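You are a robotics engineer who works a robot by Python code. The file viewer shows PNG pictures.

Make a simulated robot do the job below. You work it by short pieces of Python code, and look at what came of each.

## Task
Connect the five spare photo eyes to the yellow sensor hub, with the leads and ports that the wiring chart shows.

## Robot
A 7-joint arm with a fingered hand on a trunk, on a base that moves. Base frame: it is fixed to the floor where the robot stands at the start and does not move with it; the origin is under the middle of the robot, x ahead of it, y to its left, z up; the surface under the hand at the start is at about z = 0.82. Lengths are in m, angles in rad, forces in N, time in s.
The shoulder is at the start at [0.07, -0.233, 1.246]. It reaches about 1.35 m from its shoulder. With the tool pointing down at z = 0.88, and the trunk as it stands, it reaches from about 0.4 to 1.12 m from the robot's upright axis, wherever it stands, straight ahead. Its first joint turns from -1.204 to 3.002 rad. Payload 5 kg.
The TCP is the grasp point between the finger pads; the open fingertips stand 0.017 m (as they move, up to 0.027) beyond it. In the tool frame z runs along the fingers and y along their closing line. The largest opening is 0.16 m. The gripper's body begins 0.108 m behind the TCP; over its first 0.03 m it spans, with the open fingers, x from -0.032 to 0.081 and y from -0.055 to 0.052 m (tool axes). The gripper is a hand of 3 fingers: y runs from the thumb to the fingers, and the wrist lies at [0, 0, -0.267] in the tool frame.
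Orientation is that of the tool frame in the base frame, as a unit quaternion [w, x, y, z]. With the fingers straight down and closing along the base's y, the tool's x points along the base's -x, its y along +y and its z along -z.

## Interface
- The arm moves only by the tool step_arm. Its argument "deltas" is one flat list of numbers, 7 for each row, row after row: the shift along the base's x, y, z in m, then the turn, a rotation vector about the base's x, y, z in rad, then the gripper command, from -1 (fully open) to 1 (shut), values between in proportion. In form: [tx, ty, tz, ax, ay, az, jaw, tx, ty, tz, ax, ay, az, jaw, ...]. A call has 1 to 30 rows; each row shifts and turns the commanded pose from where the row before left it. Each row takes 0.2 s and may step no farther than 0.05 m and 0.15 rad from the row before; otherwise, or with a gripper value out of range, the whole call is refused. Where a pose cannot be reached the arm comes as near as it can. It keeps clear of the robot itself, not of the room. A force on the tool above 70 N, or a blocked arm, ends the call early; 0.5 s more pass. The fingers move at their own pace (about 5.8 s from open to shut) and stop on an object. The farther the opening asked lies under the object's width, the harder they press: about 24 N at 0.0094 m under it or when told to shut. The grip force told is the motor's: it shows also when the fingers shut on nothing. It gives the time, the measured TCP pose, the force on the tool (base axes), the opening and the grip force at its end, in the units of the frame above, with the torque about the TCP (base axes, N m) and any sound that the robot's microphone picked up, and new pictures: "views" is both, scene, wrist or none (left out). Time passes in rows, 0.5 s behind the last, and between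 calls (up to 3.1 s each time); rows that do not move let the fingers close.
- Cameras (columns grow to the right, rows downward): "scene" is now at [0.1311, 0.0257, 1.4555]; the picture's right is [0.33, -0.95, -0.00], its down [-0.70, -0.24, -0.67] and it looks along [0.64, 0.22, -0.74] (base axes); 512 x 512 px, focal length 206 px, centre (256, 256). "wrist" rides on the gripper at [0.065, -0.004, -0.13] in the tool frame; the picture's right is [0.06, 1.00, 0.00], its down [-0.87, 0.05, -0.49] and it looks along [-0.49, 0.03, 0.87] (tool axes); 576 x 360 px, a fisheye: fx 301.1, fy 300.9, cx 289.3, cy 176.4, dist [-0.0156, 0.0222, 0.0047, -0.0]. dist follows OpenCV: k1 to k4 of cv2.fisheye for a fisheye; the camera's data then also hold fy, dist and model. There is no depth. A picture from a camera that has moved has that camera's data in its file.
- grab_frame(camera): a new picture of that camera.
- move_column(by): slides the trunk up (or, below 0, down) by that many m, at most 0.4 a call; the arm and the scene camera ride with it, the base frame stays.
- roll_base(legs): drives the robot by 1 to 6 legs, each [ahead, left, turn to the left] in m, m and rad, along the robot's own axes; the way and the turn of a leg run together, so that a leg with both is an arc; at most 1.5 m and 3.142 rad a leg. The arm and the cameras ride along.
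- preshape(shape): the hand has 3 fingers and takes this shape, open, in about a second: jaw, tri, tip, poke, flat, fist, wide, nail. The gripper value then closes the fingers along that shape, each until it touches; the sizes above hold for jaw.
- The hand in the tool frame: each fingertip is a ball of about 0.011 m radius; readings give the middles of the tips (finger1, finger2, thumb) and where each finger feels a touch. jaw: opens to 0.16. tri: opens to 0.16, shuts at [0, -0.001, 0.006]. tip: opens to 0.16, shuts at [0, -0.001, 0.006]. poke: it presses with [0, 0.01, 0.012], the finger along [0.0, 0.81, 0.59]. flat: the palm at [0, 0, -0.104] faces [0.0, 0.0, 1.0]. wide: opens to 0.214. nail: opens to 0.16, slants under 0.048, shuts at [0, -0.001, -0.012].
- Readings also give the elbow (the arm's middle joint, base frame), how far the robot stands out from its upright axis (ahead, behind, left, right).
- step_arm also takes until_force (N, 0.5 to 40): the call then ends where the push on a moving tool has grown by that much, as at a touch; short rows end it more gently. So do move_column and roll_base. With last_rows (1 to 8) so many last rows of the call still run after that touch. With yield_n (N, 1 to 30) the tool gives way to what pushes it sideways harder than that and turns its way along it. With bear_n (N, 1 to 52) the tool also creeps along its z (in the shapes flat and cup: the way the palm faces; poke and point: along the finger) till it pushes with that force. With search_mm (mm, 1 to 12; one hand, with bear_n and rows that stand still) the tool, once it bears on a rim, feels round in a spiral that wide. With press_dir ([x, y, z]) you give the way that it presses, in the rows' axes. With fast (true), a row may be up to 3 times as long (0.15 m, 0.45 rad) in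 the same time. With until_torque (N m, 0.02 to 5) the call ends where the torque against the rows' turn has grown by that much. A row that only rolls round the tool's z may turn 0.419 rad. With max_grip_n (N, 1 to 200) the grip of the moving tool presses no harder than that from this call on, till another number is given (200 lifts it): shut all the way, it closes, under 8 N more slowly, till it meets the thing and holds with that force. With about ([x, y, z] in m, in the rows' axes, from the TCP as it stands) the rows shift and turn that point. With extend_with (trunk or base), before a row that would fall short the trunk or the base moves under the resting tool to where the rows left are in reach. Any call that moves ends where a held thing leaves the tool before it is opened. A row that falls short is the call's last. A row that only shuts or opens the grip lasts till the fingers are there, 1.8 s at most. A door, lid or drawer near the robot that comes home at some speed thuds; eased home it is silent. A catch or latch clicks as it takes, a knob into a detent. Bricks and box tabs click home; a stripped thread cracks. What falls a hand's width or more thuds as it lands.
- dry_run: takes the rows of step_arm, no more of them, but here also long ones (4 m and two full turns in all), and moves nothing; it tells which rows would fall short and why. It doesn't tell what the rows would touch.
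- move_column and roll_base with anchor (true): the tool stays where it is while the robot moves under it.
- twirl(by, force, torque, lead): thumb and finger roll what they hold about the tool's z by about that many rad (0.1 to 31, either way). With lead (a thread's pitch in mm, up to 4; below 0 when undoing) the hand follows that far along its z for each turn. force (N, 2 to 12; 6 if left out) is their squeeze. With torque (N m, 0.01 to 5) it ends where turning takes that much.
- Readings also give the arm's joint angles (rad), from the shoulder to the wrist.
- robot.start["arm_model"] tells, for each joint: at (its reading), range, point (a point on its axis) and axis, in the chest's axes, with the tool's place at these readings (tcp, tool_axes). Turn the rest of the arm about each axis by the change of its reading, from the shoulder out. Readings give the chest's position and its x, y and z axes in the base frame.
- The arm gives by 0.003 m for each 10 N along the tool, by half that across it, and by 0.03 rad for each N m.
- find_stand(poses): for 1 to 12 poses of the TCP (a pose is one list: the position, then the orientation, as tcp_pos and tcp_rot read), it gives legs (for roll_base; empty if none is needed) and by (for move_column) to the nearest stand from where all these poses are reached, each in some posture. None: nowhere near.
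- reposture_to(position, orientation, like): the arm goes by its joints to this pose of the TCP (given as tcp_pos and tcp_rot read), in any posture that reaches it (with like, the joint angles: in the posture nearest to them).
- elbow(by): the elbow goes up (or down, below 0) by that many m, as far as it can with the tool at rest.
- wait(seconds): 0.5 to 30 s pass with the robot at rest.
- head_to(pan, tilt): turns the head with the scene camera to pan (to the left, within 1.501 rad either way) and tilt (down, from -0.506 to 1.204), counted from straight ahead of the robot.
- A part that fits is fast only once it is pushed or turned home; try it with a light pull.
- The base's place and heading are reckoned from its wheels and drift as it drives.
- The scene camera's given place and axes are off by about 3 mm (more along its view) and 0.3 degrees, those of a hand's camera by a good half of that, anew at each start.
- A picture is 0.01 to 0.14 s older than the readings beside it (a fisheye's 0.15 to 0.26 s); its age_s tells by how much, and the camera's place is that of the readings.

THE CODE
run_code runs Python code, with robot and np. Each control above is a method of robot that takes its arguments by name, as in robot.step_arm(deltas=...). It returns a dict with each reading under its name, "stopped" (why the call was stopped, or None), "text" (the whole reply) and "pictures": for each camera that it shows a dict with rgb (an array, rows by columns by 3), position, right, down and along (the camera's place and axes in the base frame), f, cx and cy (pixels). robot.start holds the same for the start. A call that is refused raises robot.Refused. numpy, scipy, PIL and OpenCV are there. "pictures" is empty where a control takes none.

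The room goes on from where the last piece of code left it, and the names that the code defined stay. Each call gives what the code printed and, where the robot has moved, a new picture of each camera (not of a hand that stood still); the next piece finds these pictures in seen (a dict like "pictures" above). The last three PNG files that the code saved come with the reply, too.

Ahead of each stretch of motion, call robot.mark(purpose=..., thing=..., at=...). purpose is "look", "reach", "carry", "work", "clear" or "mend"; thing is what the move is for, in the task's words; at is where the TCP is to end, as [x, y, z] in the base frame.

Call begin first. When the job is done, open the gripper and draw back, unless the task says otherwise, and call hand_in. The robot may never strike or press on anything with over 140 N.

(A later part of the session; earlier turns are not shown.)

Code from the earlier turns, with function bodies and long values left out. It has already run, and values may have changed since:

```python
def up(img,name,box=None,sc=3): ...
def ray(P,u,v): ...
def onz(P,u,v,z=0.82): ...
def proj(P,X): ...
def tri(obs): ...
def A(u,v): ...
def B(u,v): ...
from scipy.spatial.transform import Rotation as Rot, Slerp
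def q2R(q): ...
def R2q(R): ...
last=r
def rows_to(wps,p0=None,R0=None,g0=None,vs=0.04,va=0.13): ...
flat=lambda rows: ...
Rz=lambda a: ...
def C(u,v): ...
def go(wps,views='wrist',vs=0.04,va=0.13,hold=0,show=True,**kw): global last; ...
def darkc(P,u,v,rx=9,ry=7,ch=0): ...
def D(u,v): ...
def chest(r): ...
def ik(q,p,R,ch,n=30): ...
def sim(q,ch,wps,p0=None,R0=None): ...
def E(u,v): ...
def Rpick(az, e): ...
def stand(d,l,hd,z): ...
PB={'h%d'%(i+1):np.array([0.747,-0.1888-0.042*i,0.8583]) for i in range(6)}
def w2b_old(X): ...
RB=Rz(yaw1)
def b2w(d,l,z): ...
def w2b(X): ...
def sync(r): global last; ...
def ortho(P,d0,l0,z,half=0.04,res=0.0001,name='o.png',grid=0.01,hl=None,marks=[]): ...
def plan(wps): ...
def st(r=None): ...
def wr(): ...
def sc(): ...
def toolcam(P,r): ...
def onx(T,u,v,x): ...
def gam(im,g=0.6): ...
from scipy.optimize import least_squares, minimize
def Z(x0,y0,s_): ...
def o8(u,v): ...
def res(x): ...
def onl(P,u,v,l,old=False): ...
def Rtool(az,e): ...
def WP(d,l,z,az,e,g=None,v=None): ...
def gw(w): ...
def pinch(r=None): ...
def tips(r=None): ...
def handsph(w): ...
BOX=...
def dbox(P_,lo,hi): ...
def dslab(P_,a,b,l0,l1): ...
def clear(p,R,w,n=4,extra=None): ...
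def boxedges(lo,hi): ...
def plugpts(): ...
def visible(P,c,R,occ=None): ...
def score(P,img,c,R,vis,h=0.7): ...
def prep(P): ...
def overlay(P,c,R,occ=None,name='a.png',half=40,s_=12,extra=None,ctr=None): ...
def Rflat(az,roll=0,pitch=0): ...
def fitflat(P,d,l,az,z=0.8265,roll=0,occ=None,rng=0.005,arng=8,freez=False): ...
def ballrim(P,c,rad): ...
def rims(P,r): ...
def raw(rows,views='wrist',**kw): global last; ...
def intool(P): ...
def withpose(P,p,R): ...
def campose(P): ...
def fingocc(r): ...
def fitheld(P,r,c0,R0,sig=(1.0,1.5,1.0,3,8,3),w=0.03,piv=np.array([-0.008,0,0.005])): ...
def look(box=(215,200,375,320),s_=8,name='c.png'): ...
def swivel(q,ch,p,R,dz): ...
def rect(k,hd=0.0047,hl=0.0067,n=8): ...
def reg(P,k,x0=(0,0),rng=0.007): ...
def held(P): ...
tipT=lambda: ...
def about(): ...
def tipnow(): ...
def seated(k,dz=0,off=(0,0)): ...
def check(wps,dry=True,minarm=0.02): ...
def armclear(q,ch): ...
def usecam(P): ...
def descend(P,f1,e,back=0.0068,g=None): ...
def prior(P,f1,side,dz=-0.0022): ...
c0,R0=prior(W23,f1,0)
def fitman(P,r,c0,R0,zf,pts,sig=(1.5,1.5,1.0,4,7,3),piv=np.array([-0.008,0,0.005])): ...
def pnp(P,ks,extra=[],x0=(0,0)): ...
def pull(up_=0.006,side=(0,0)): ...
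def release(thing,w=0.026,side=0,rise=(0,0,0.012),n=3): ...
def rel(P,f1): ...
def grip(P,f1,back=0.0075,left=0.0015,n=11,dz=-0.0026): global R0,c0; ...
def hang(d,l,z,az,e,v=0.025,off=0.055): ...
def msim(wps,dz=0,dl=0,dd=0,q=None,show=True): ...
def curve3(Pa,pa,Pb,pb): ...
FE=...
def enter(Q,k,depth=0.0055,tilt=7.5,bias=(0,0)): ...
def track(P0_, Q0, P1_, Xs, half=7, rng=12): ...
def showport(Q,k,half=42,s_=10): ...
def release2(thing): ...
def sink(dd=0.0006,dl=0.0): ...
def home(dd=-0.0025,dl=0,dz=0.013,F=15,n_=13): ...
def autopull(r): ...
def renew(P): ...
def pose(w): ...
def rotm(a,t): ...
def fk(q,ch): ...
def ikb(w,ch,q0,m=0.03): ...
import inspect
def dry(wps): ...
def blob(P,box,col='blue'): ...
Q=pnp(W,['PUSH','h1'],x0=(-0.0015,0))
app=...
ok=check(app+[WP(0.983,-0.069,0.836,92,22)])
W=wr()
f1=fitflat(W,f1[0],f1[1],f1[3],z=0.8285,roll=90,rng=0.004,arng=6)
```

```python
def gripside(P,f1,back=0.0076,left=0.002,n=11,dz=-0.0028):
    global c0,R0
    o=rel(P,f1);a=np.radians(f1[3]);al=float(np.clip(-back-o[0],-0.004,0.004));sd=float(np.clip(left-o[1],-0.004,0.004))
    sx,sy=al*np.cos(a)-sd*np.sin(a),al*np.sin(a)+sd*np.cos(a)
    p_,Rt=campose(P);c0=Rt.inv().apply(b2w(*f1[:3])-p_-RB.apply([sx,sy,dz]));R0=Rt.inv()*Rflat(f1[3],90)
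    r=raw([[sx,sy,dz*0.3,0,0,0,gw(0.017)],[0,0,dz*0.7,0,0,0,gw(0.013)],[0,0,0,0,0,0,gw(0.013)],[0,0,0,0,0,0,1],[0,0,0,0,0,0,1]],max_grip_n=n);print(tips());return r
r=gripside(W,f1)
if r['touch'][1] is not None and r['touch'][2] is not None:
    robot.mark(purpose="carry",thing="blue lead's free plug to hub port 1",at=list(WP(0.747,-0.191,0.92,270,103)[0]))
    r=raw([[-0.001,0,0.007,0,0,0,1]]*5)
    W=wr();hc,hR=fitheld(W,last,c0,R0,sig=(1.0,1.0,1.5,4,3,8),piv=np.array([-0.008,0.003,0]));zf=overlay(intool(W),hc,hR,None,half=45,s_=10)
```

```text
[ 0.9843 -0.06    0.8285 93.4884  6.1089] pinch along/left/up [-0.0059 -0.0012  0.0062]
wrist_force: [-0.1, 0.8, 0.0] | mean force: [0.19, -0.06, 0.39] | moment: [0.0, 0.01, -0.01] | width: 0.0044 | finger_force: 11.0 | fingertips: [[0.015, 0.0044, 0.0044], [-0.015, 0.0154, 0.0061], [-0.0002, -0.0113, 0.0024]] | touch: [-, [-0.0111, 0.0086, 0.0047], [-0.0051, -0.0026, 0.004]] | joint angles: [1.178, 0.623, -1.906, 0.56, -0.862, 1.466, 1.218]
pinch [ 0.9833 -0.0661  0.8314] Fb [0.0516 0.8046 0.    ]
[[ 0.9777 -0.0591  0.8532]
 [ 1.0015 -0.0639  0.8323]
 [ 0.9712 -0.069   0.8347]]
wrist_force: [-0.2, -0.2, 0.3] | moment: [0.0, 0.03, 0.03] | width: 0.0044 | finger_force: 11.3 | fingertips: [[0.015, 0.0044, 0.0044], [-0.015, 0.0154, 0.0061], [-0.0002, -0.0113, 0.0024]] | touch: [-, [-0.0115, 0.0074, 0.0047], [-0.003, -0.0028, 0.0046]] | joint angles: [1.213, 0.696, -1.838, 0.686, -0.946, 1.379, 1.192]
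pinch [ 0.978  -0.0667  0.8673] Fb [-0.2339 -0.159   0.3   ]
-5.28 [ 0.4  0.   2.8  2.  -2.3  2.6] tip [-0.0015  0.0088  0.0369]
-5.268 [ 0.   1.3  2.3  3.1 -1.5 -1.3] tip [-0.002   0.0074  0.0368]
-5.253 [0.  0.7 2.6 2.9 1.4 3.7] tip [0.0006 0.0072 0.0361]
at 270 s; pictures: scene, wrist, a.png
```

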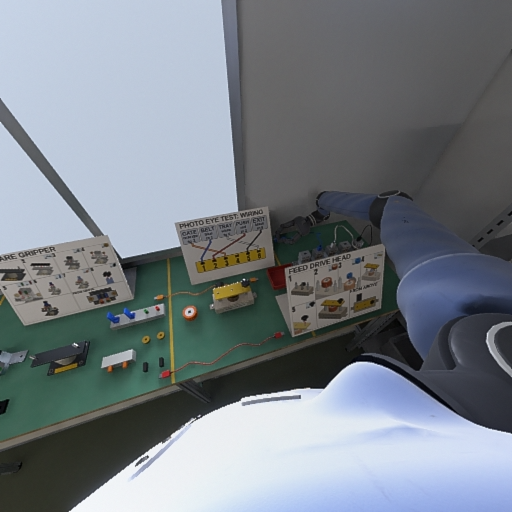

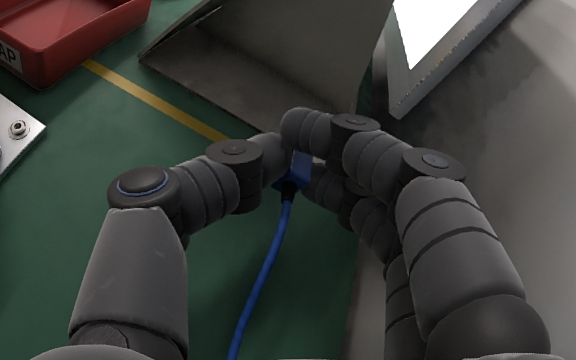

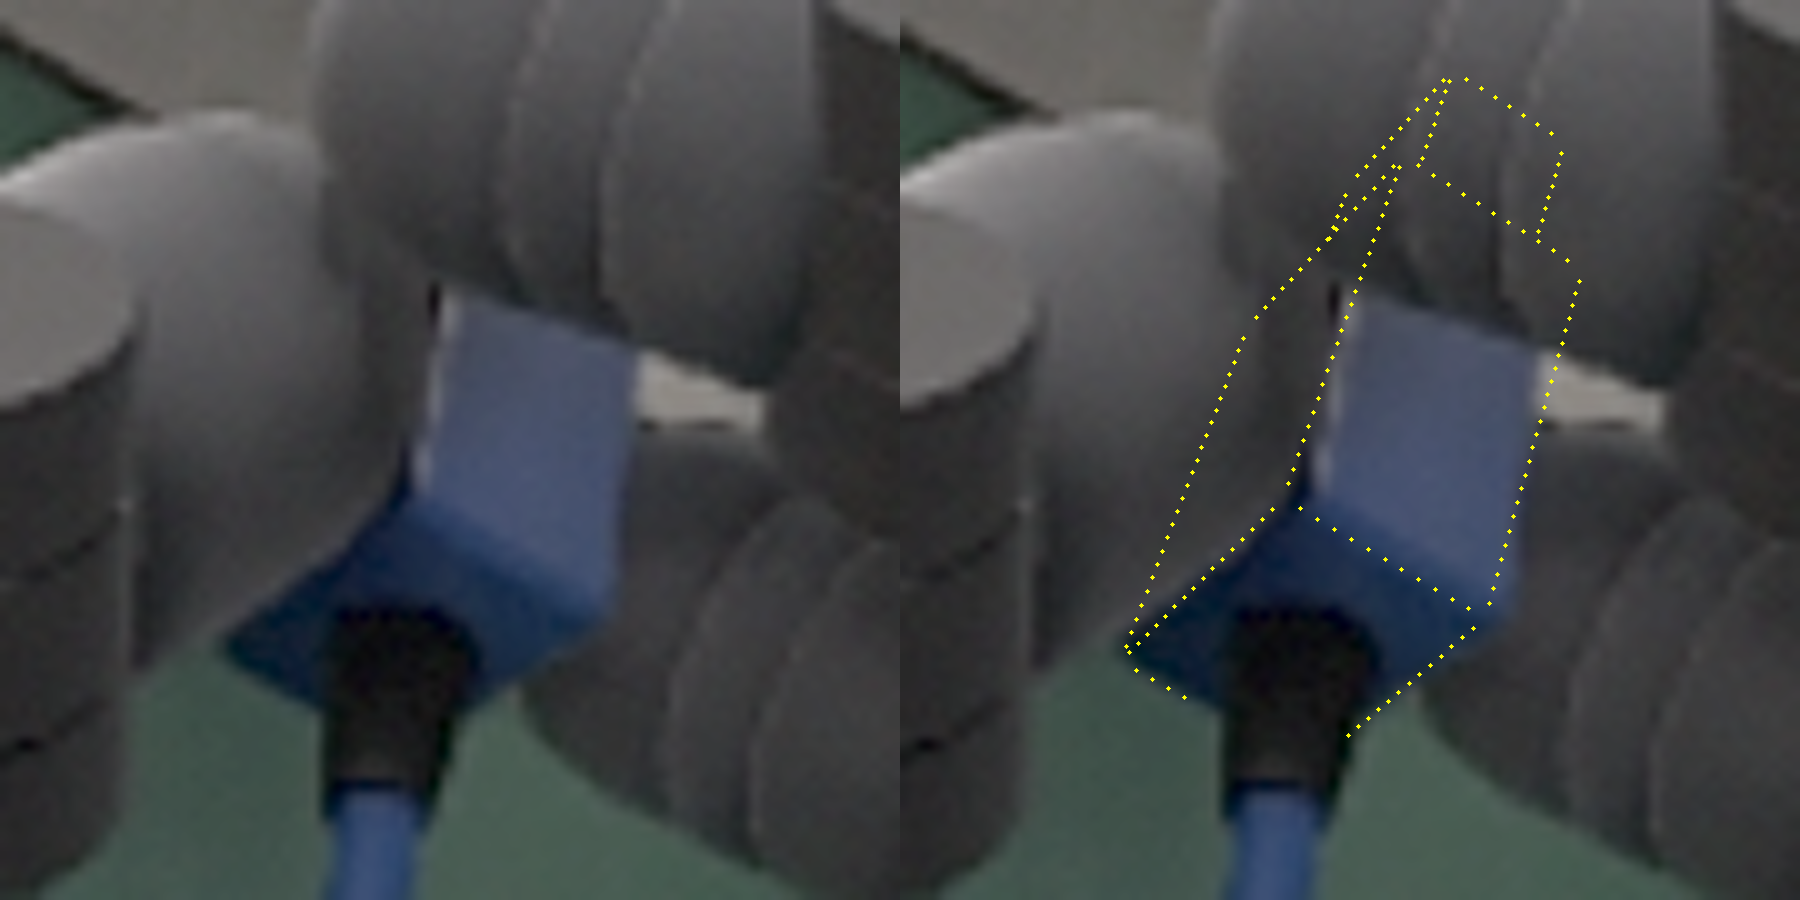

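```python
FE.update({'s_rtl':np.array([[-0.013,0.009,-0.006]]),'s_rtr':np.array([[-0.013,0.009,0.006]]),'s_rbl':np.array([[-0.0127,-0.0087,-0.0057]]),
 's_left':np.array([[-0.013,0.009,-0.006],[0.013,0.009,-0.006]]),'s_right':np.array([[-0.013,0.009,0.006],[0.013,0.009,0.006]]),
 's_rr':np.array([[-0.013,0.009,0.006],[-0.013,-0.009,0.006]]),'s_rb':np.array([[-0.013,-0.009,-0.006],[-0.013,-0.009,0.006]]),'s_rt':np.array([[-0.013,0.009,-0.006],[-0.013,0.009,0.006]])})
def fitside(P,r,c0,R0,zf,pts,sig=(1.2,1.2,2.5,6,5,5),piv=np.array([-0.008,0.003,0])):
    Q=intool(P);sig=np.array(sig);T=np.array(r['touch'][1:])
    def pose(x):
        y=x*sig;R=R0*Rot.from_rotvec(np.radians(y[3:]));return c0+R0.apply(piv+y[:3]*1e-3)-R.apply(piv),R
    def res(x):
        c,R=pose(x);o=list(x)
        t=R.inv().apply(T-c);o+=[(t[:,2].mean())/0.001]
        for k,u,v in pts:
            m=proj(Q,R.apply(FE[k])+c);p=np.array(zf(u,v))
            if len(m)==1:o+=list((m[0]-p)/0.8)
            else:t=m[1]-m[0];t/=np.linalg.norm(t);o.append((t[0]*(p-m[0])[1]-t[1]*(p-m[0])[0])/0.5)
        return o
    f=least_squares(res,np.zeros(6));c,R=pose(f.x);print(np.round(f.x*sig,1),'tip',c+R.apply([0.025,0,0]),'res',np.round(f.fun[6:],1),'touch in plug',R.inv().apply(T-c));return c,R
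hc,hR=fitside(W,r,c0,R0,zf,[('s_rtl',408,497),('s_rtr',610,618),('s_rbl',222,650),('s_left',440,300),('s_left',413,470),('s_right',637,365),('s_right',620,560),('s_rr',545,668),('s_rr',480,703),('s_rb',310,705),('rel',378,815)])
overlay(intool(W),hc,hR,None,name='b.png',half=45,s_=10);hcL,hRL=hc,hR
car=[WP(0.94,-0.08,0.96,100,45),WP(0.87,-0.11,1.025,135,80),WP(0.80,-0.15,1.025,185,98),WP(0.76,-0.18,0.995,240,102),WP(0.744,-0.191,0.955,268,103,None,0.02),WP(0.744,-0.191,0.925,268,103,None,0.012)]
msim(car)
if check(car):
    r=go(car,va=0.12,vs=0.03,hold=1);st()
    W=wr();zf=overlay(intool(W),hc,hR,None,half=45,s_=10);up(gam(W['rgb']),'w.png',(0,0,576,360),2.5)
```

```text
[-0.8  1.9  2.3  5.8  5.2  2.9] tip [0.0022 0.0051 0.0349] res [-1.1 -0.1  1.5 -0.3 -0.6  0.6  1.1 -0.9 -0.2 -0.3  1.1 -1.6  0.2 -0.5  0.1 -1.3] touch in plug [[-0.0077  0.003   0.0054]
 [-0.0055  0.0044 -0.0076]]
    [ 0.94 -0.08  0.97] 0.0 [ 1.41  0.9  -1.74  1.17 -1.16  0.8   1.25] [0.198 0.068 0.216]
    [ 0.86 -0.11  1.03] 0.0 [ 1.73  0.94 -1.93  1.63 -1.35  0.25  0.99] [0.287 0.134 0.198]
    [ 0.79 -0.15  1.03] 0.0 [ 1.81  1.18 -2.01  1.98 -1.23 -0.1   0.22] [0.192 0.28  0.125]
    [ 0.76 -0.19  1.  ] 0.0 [ 1.81  1.31 -2.07  1.94 -1.11  0.04 -0.91] [0.15  0.308 0.097]
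    [ 0.75 -0.2   0.96] 0.0 [ 1.77  1.28 -2.12  1.85 -1.09  0.14 -1.45] [0.124 0.292 0.103]
    [ 0.75 -0.2   0.93] 0.0 [ 1.73  1.26 -2.14  1.83 -1.03  0.13 -1.46] [0.102 0.291 0.106]
clear [(0.0263, 'plugBELT', 1), (0.0282, 'BELT', 0), (0.0342, 'GATE', 0), (0.038, 'wall', 21), (0.0413, 'chart', 10), (0.047, 'board', 30)] ik 0.0 [ 1.75  1.26 -2.16  1.83 -1.02  0.13 -1.46]
every row is in reach
stop: None | tcp [ 0.7748 -0.05    0.9289] err [-0.002  -0.0001  0.0003] rerr [ 0.0011  0.0015 -0.0054] F [0.7, 0.6, 0.2] M [-0.01, 0.01, 0.03] w 0.003 ff 10.8 q [1.73, 1.265, -2.135, 1.838, -1.037, 0.124, -1.452]
    ['fingertips: [[0.015, 0.0026, 0.003], [-0.0152, 0.0143, 0.0063], [0.0, -0.0141, 0.0045]]', 'touch: [-, [-0.0108, 0.007, 0.0056], [-0.0048, -0.0056, 0.0049]]', 'elbow: [0.4687, -0.3544, 1.4589]', "joints allow a turn about the tool's z of: [4.538, -1.571]"]
bench tcp [ 0.7439 -0.1994  0.9289] elbow [ 0.3862 -0.4411  1.4589] chest z 1.4482
at 278 s; pictures: scene, wrist, b.png, a.png, w.png
```

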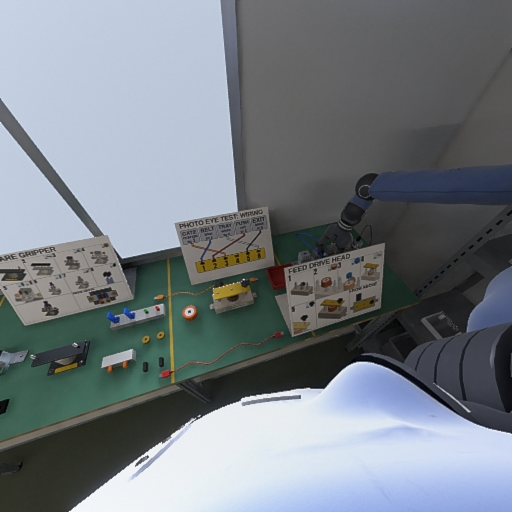

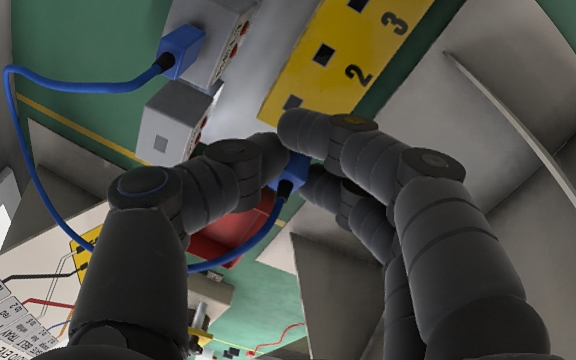

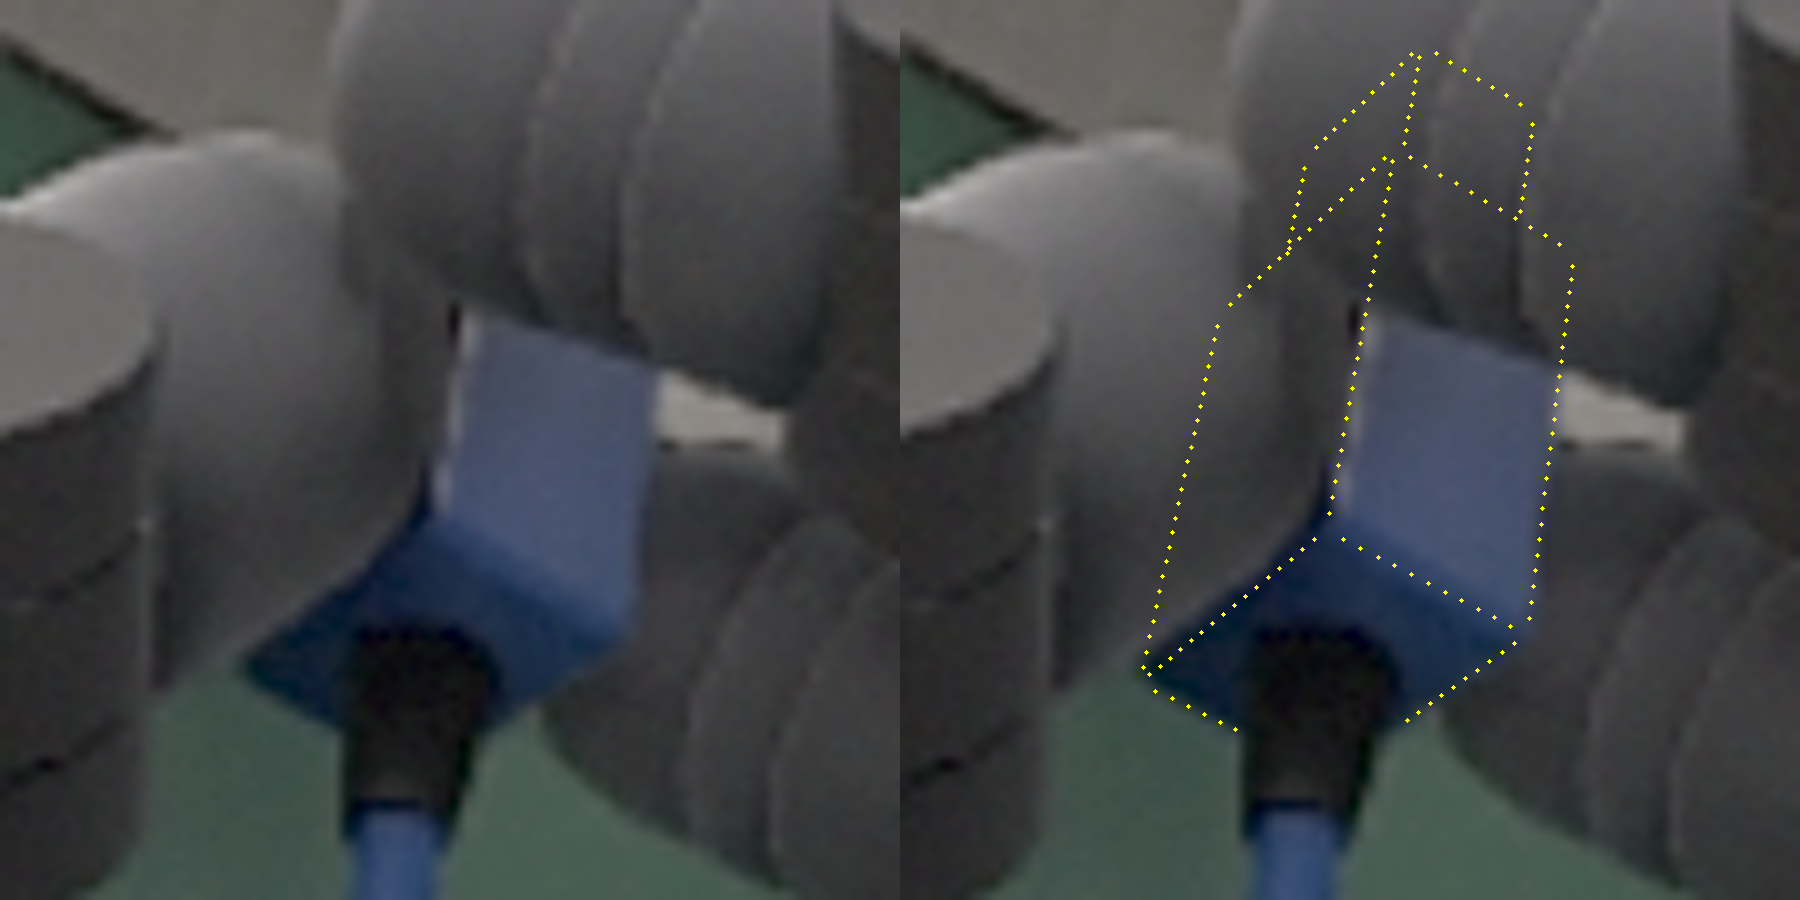

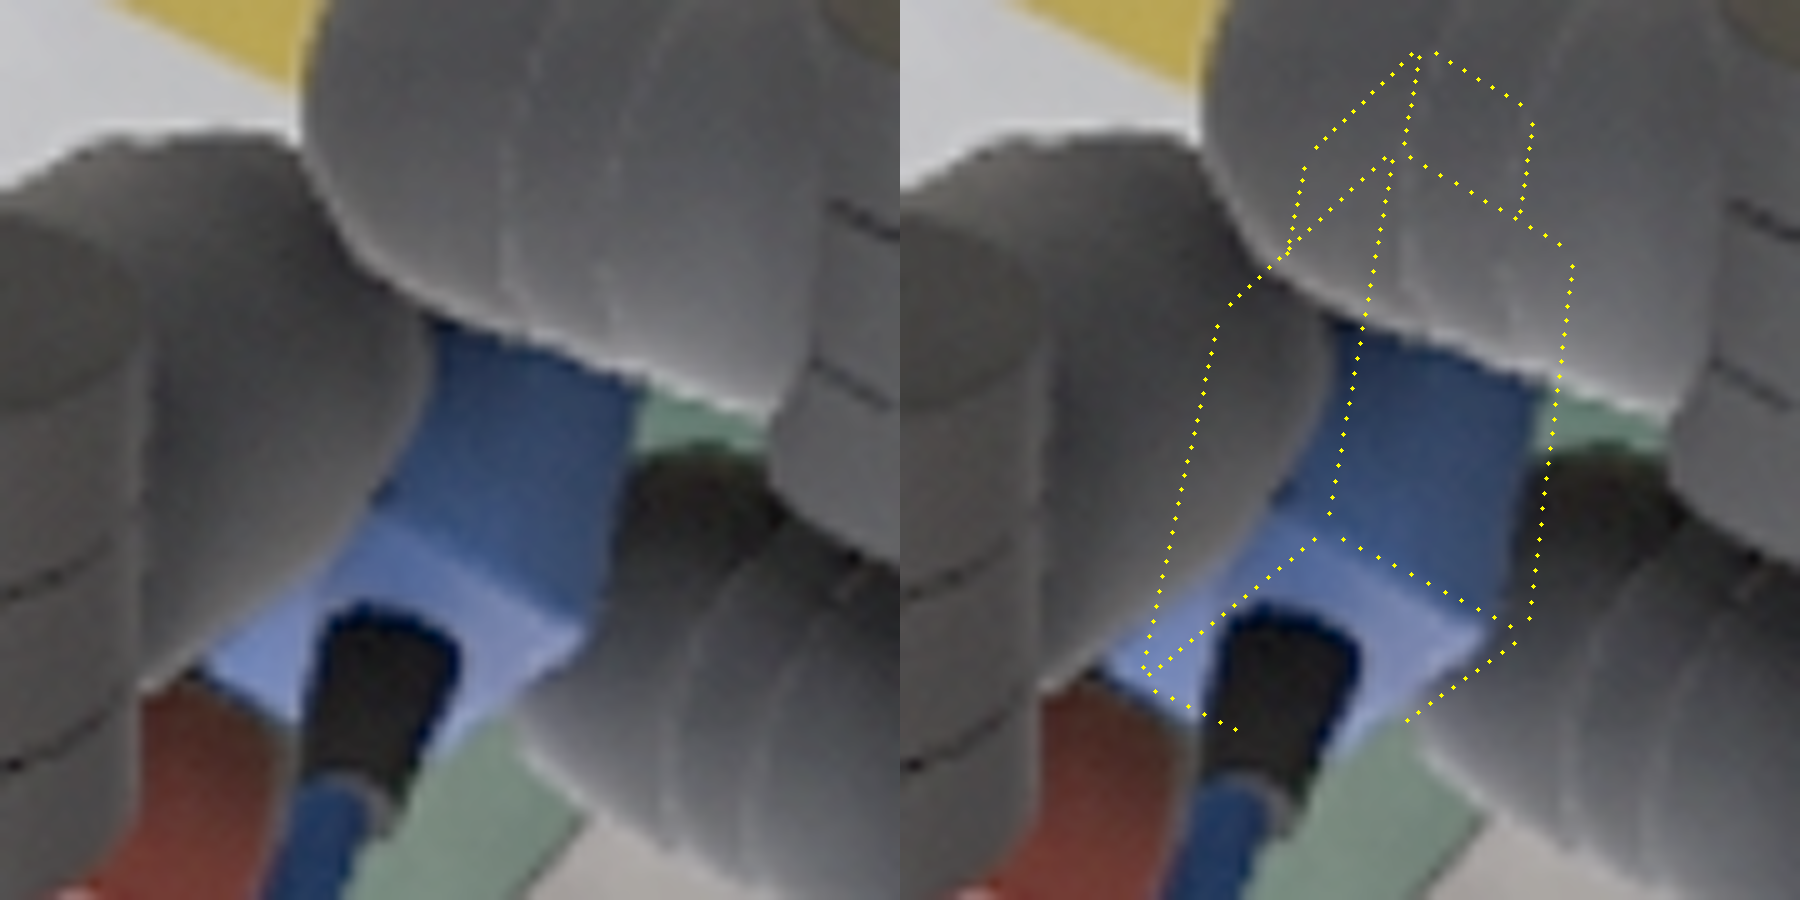

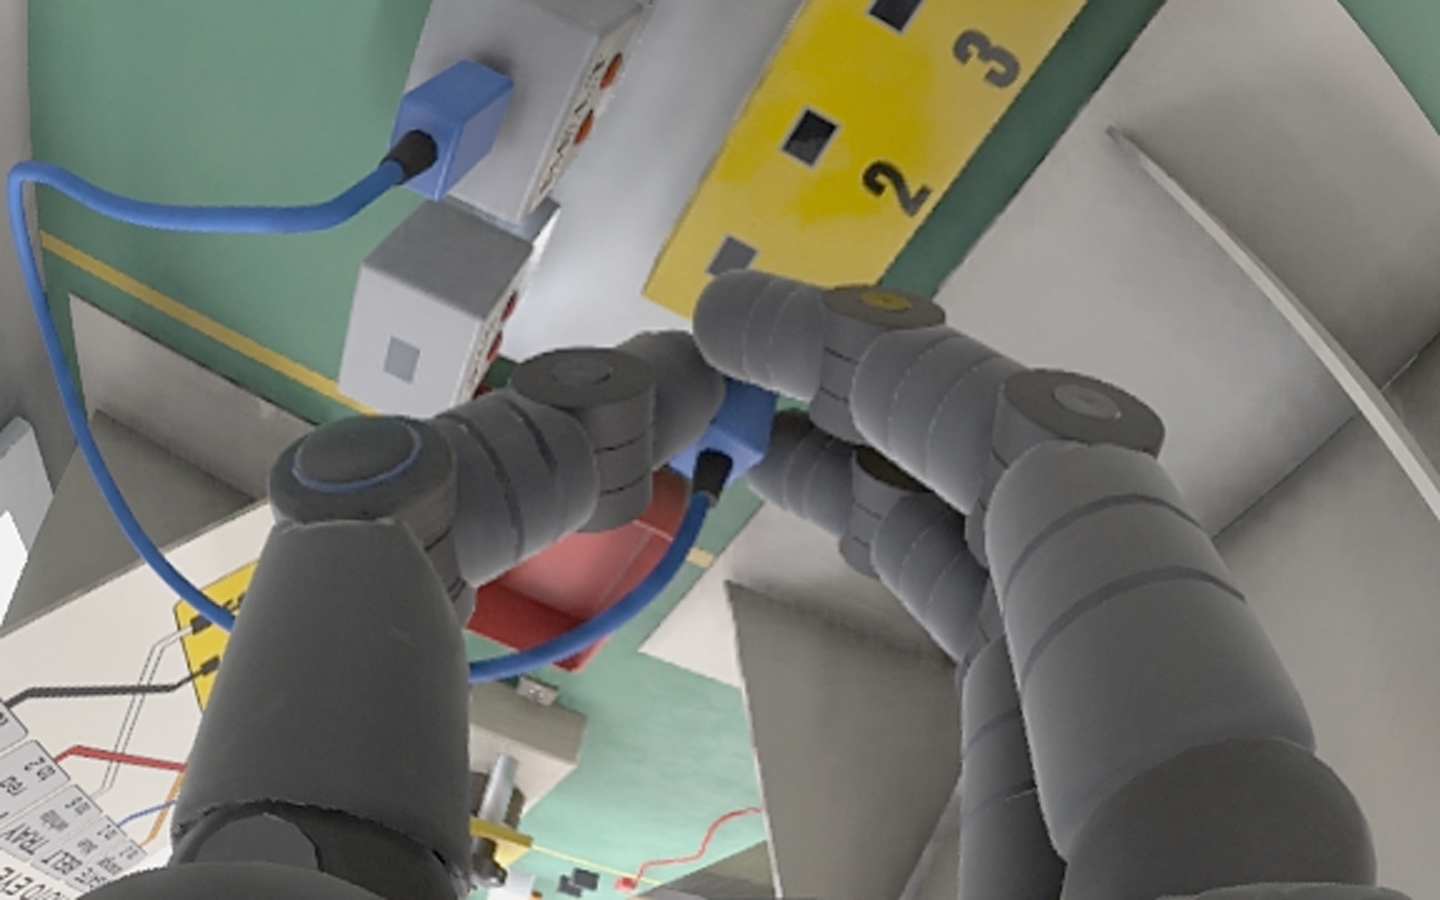

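```python
def avgw(n=6):
    Ps=[wr() for i in range(n)];P=dict(Ps[-1]);P['rgb']=np.mean([p['rgb'] for p in Ps],0).round().astype(np.uint8);return P
W=avgw()
hc,hR=fitside(W,r,c0,R0,zf,[('s_rt',385,515),('s_rt',560,617),('s_rtr',592,637),('s_rbl',195,670),('s_right',645,395),('s_right',633,450),('s_rr',510,712),('s_rr',445,762),('s_rb',295,730),('s_rb',225,688),('rel',347,805)])
zf2=overlay(intool(W),hc,hR,None,half=30,s_=16,ctr=hc+hR.apply([-0.012,0,0]),extra=hc+hR.apply(np.array([[x,0.0032*np.cos(t),0.0032*np.sin(t)] for x in(-0.013,-0.023) for t in np.linspace(0,6.28,20)])))
Q=pnp(W,['h2','h3','GATE'],x0=(-0.0015,0));held(Q)
```

```text
[-1.   0.8  1.3  4.8 -1.   0.6] tip [-0.0012  0.0062  0.0357] res [-1.4  0.7 -0.4 -0.3  0.1  2.7  1.  -0.4 -0.2 -1.7 -1.5 -0.5 -0.7  0.1  1. ] touch in plug [[-0.0059  0.0042  0.0055]
 [-0.007   0.0029 -0.0083]]
  h2 [ 0.0005 -0.0037  9.3805]
  h3 [ 0.0007 -0.0042  6.3418]
  GATE [ 0.0001 -0.004   5.3909]
cam shift [-0.0005  0.0036  0.0001] rot [ 0.0012  0.0008 -0.0018] res [ 0.1 -0.3 -0.1  0.5 -0.2 -0.1]
tip [ 0.7384 -0.1902  0.894 ] axis [-0.032  -0.1524 -0.9878] wide [-0.1212 -0.9804  0.1552]
at 278 s; pictures: a.png
```

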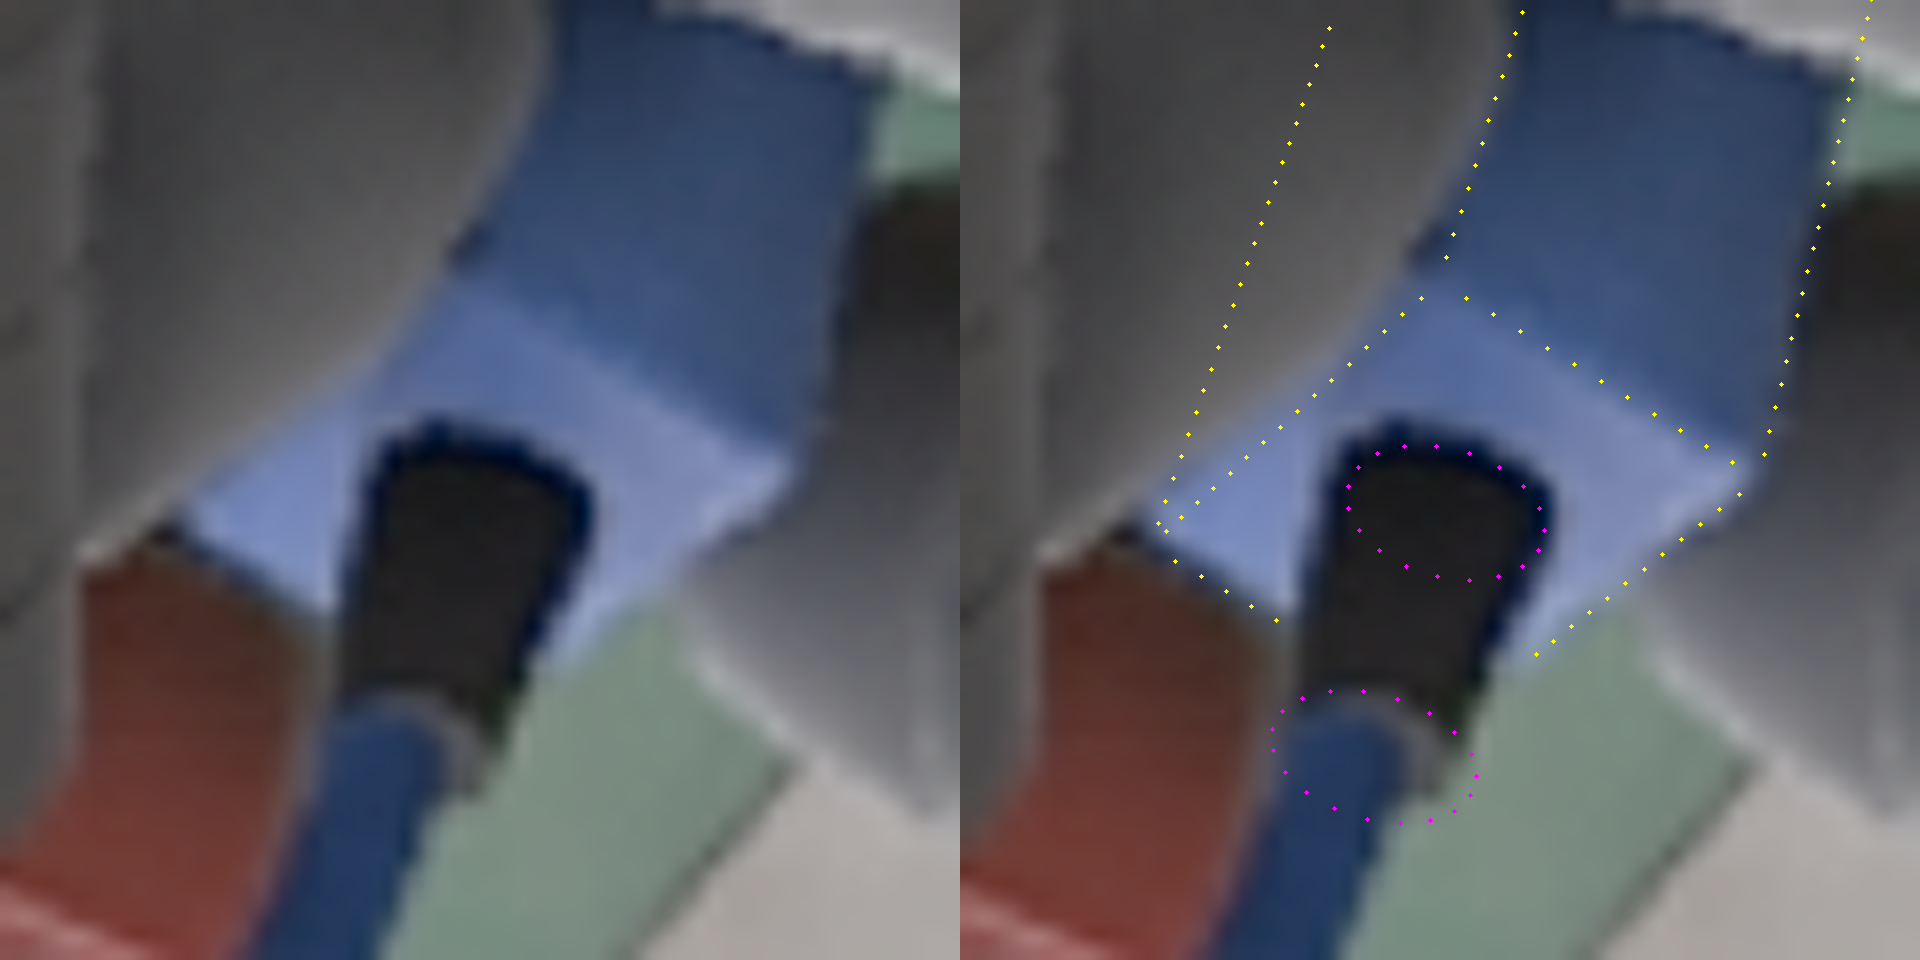

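```python
cS,RS=seated('BELT')
RELC=np.array([[x,rr*np.cos(t),rr*np.sin(t)] for x,rr in((-0.013,0.0037),(-0.023,0.0028)) for t in np.linspace(0,6.28,20)])
zfS=overlay(Q,cS,RS,None,name='b.png',half=32,s_=15,ctr=cS+RS.apply([-0.006,0,0]),extra=cS+RS.apply(RELC))
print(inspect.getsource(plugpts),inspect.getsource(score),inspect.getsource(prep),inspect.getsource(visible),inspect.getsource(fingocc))
```

```text
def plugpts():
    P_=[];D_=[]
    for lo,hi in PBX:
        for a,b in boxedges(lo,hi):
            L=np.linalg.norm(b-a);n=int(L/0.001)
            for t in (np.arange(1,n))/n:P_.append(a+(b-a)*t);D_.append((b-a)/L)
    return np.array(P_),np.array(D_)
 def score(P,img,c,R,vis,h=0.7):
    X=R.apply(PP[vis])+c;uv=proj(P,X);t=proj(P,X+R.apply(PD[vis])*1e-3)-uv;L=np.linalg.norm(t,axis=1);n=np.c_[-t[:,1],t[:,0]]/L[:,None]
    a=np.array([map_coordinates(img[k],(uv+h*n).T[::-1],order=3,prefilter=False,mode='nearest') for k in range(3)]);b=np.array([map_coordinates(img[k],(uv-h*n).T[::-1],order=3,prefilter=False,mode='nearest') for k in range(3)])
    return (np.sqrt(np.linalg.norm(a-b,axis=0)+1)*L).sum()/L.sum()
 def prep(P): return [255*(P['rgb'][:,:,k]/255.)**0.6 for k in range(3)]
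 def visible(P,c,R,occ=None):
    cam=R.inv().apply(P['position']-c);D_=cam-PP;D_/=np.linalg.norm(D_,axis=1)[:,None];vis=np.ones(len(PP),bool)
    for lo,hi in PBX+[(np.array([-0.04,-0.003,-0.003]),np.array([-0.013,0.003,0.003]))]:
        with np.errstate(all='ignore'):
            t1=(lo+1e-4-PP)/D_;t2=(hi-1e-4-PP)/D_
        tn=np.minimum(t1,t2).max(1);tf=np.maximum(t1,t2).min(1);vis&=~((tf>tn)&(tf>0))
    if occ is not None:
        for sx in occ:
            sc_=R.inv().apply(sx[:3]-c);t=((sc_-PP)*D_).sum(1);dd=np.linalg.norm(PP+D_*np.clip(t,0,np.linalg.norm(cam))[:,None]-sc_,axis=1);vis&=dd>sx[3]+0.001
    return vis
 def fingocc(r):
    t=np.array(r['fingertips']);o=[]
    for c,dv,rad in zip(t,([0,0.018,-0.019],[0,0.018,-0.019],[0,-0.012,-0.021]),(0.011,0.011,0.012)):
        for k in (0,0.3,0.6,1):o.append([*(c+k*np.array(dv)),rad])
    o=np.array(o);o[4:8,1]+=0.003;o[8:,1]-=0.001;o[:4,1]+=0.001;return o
at 278 s; pictures: b.png
```

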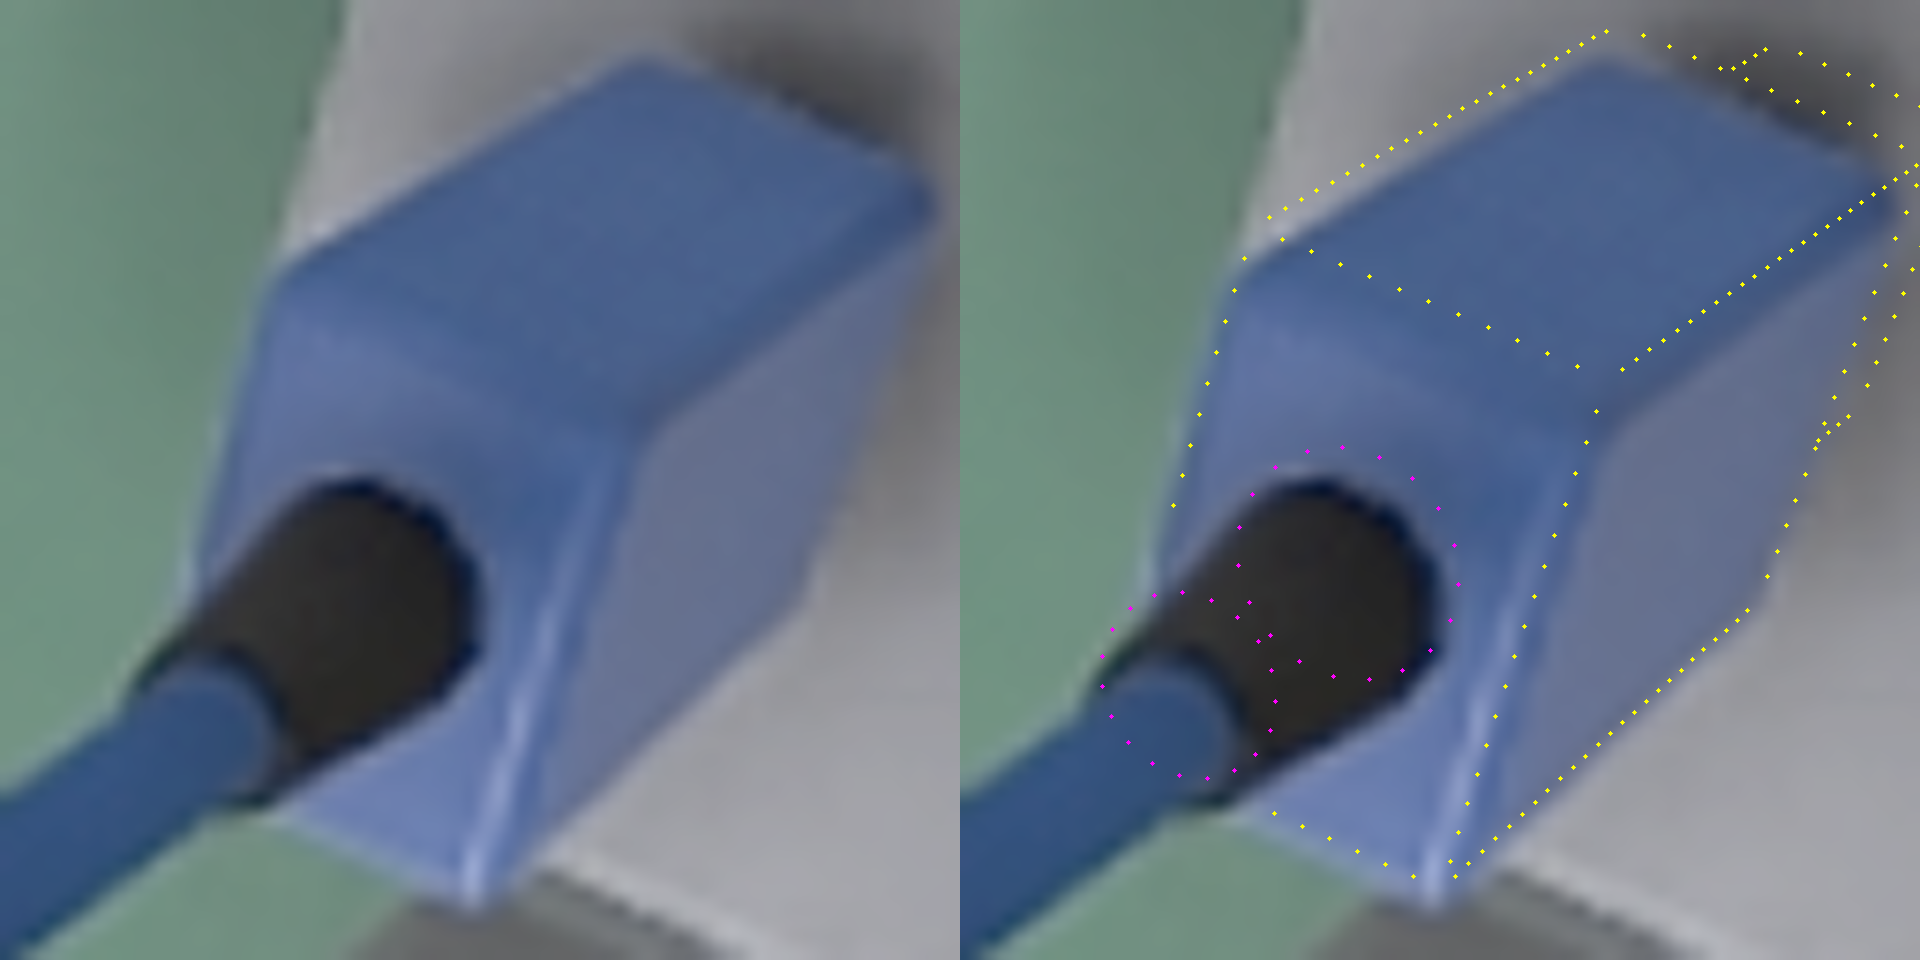

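```python
from scipy.spatial import ConvexHull
def hulld(pts,p):
    h=ConvexHull(pts);return (h.equations[:,:2]@np.array(p).T+h.equations[:,2:]).max(0)
rho=0.0012
sph=np.array([[np.cos(a)*np.cos(b),np.sin(a)*np.cos(b),np.sin(b)] for a in np.linspace(0,6.283,16,endpoint=False) for b in np.linspace(-1.4,1.4,7)])
BODY=np.concatenate([np.array([sx*(0.013-rho),sy*(0.009-rho),sz*(0.006-rho)])+rho*sph for sx in(-1,1) for sy in(-1,1) for sz in(-1,1)])
circ=lambda x,rr:np.array([[x,rr*np.cos(t),rr*np.sin(t)] for t in np.linspace(0,6.283,48,endpoint=False)])
def fithull(P,r,c0,R0,zf,body,relief,endarc,lines,sig=(1.2,1.2,2.5,6,5,6),piv=np.array([-0.008,0.003,0]),lat=2,tool=True):
    Q=intool(P) if tool else P;sig=np.array(sig);T=np.array(r['touch'][1:]) if tool else None
    cv_=lambda L:np.array([zf(*p) for p in L])
    def pose(x):
        y=x[:6]*sig;R=R0*Rot.from_rotvec(np.radians(y[3:]));return c0+R0.apply(piv+y[:3]*1e-3)-R.apply(piv),R
    def res(x):
        c,R=pose(x);o=list(x);pr=lambda X:proj(Q,R.apply(X)+c)
        if tool:o+=[R.inv().apply(T-c)[:,lat].mean()/0.001]
        o+=list((hulld(pr(BODY),cv_(body))-x[6]*0.4)/0.4)
        o+=list((hulld(pr(np.r_[circ(-0.013,0.0035),circ(-0.023,0.0026)]),cv_(relief))-x[7]*0.4)/0.4)
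        if endarc:o+=list((hulld(pr(circ(-0.023,0.0026)),cv_(endarc))+x[7]*0.4)/0.5)
        for k,u,v in lines:
            m=pr(FE[k]-np.sign(FE[k])*0.00035);p=np.array(zf(u,v));t=m[1]-m[0];t/=np.linalg.norm(t);o.append((t[0]*(p-m[0])[1]-t[1]*(p-m[0])[0]-x[8]*0.8)/0.4)
        return o
    f=least_squares(res,np.zeros(9),diff_step=None);c,R=pose(f.x)
    C_=np.linalg.inv(f.jac.T@f.jac);tipf=lambda x:(lambda c,R_:R.inv().apply(c+R_.apply([0.025,0,0])))(*pose(x));J=np.array([(tipf(f.x+1e-3*e)-tipf(f.x))/1e-3 for e in np.eye(9)]).T
    print(np.round(f.x[:6]*sig,1),np.round(f.x[6:],1),'tip',c+R.apply([0.025,0,0]),'sd',np.sqrt(np.diag(J@C_@J.T)),'angsd',np.round(np.sqrt(np.diag(C_))[3:6]*sig[3:],1),'res',np.round(f.fun[9:],1));return c,R
cS2,RS2=fithull(Q,None,cS,RS,zfS,[(350,222),(600,72),(760,102),(880,165),(870,400),(820,560),(760,645),(560,835),(400,880),(290,828),(215,470),(255,330)],[(360,473),(440,510),(483,610),(455,690),(300,490),(230,570),(150,665),(380,742),(280,800)],[(215,645),(285,710)],[],sig=(1.5,1.5,1.5,3,3,3),piv=np.array([0.013,0,0]),tool=False)
hc,hR=fithull(W,r,c0,R0,zf2,[(885,100),(868,170),(848,270),(828,370),(812,440),(640,605),(560,675),(200,560),(310,615),(165,530)],
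  [(440,420),(500,428),(560,455),(595,510),(385,440),(368,480),(345,600),(335,680),(555,630),(510,735)],[(400,685),(460,705),(492,760)],[('s_rt',520,295),('s_rt',740,440)])
overlay(intool(W),hc,hR,None,half=30,s_=16,ctr=hc+hR.apply([-0.012,0,0]),extra=hc+hR.apply(RELC));held(Q)
print('tips in plug',hR.inv().apply(np.array(r['fingertips'])-hc))
```

```text
[-0.4 -1.  -0.1 -1.8  0.4 -0. ] [1.2 1.4 0. ] tip [ 0.8495 -0.0544  0.8897] sd [0.0011 0.0005 0.0004] angsd [1.1 0.3 0.4] res [ 0.2  0.6  0.3 -2.2  0.6  1.3 -0.4 -0.  -0.1 -1.1  1.5  0.5  0.9 -0.1 -0.6  0.3  1.3 -0.1 -1.6  0.8  0.3 -0.  -0.1]
[-1.1  1.1  0.9  6.  -1.5 -2.3] [3.  0.7 0.9] tip [-0.0023  0.0054  0.0359] sd [0.0007 0.001  0.0006] angsd [1.4 0.8 1.1] res [-1.   0.  -0.2  0.   0.3  0.2  0.7  1.3 -0.  -1.9  2.5  0.2 -0.3  0.2  0.4  0.6 -0.1  0.2 -0.4  0.2 -0.3  0.2  0.  -0.1  0.1  0.3]
tip [ 0.7387 -0.1888  0.8941] axis [-0.0364 -0.1015 -0.9942] wide [-0.1426 -0.9841  0.1057]
tips in plug [[-0.0018  0.023  -0.0119]
 [-0.005   0.0041  0.0144]
 [-0.0075  0.002  -0.0177]]
at 278 s; pictures: a.png
```

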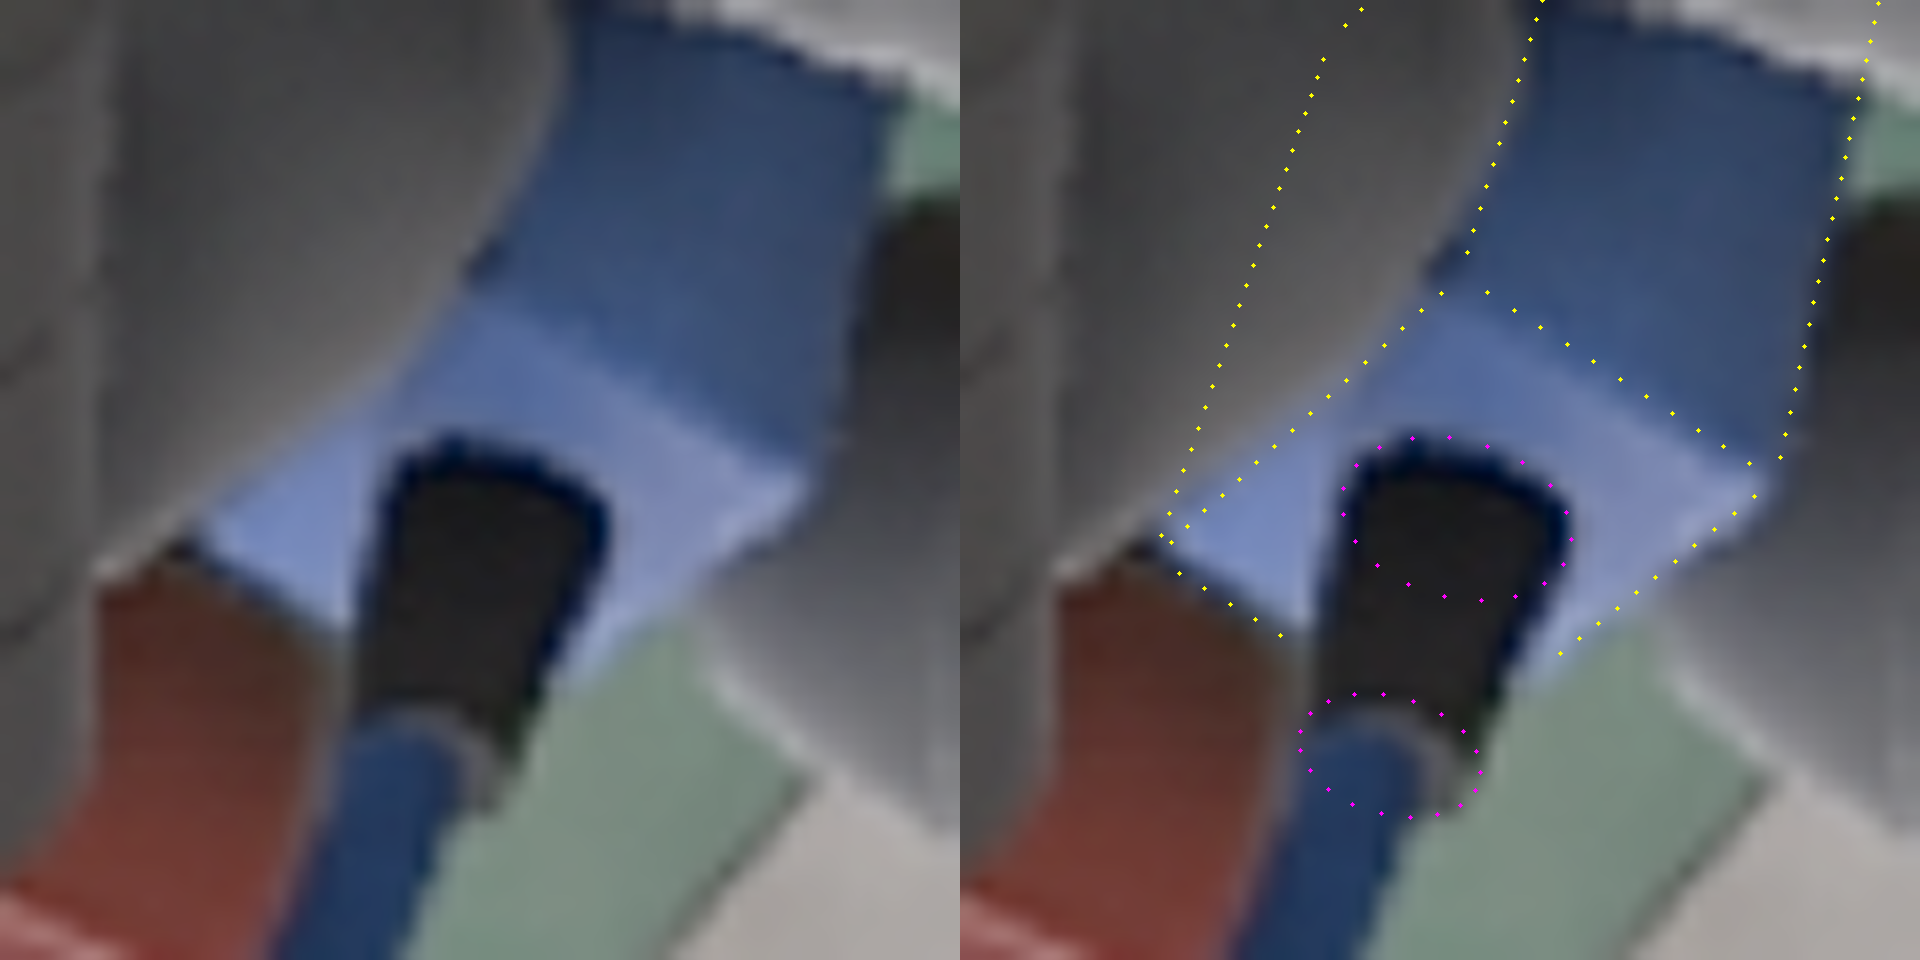

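```python
tp,Rp=held(Q);tp=tp+[0,-0.0005,0]
rvb=np.array([0.02,-0.035,0.133])
Rn=Rot.from_rotvec(rvb)*Rp;print(Rn.apply([1,0,0]),Rn.apply([0,1,0]))
p_,Rt=campose(Q);Rf=Rot.from_rotvec(RB.apply(rvb))*Rt
for k in('GATE','BELT'):
    lo,hi=BOX[k];BOX[k]=((0.797,PB[k][1]-0.0235,0.82),(0.833,PB[k][1]+0.0235,0.902))
for dz_,dl_ in((0,0),(-0.006,0),(-0.0135,-0.002)):
    pf=b2w(*(PB['h1']+[0,dl_,dz_]))-Rf.apply(tipT());print(dz_,clear(pf,Rf,0.004,5),clear(pf,Rf,0.013,3))
```

```text
tip [ 0.7387 -0.1888  0.8941] axis [-0.0364 -0.1015 -0.9942] wide [-0.1426 -0.9841  0.1057]
[ 0.0108 -0.0833 -0.9965] [-0.0139 -0.9964  0.0832]
0 [(0.0113, 'BELT', 1), (0.012, 'hub', 10), (0.0164, 'GATE', 1), (0.0182, 'plugBELT', 1), (0.0503, 'table', 10)] [(0.0097, 'BELT', 1), (0.0114, 'hub', 10), (0.0135, 'GATE', 1)]
-0.006 [(0.006, 'hub', 10), (0.0086, 'BELT', 1), (0.0138, 'GATE', 1), (0.0175, 'plugBELT', 1), (0.0443, 'table', 10)] [(0.0054, 'hub', 10), (0.0075, 'BELT', 1), (0.0108, 'GATE', 1)]
-0.0135 [(-0.0015, 'hub', 10), (0.0046, 'BELT', 1), (0.0119, 'GATE', 1), (0.0137, 'plugBELT', 2), (0.0368, 'table', 10)] [(-0.0021, 'hub', 10), (0.0036, 'BELT', 1), (0.0093, 'GATE', 1)]
at 278 s; pictures: none, as the robot has not moved
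```

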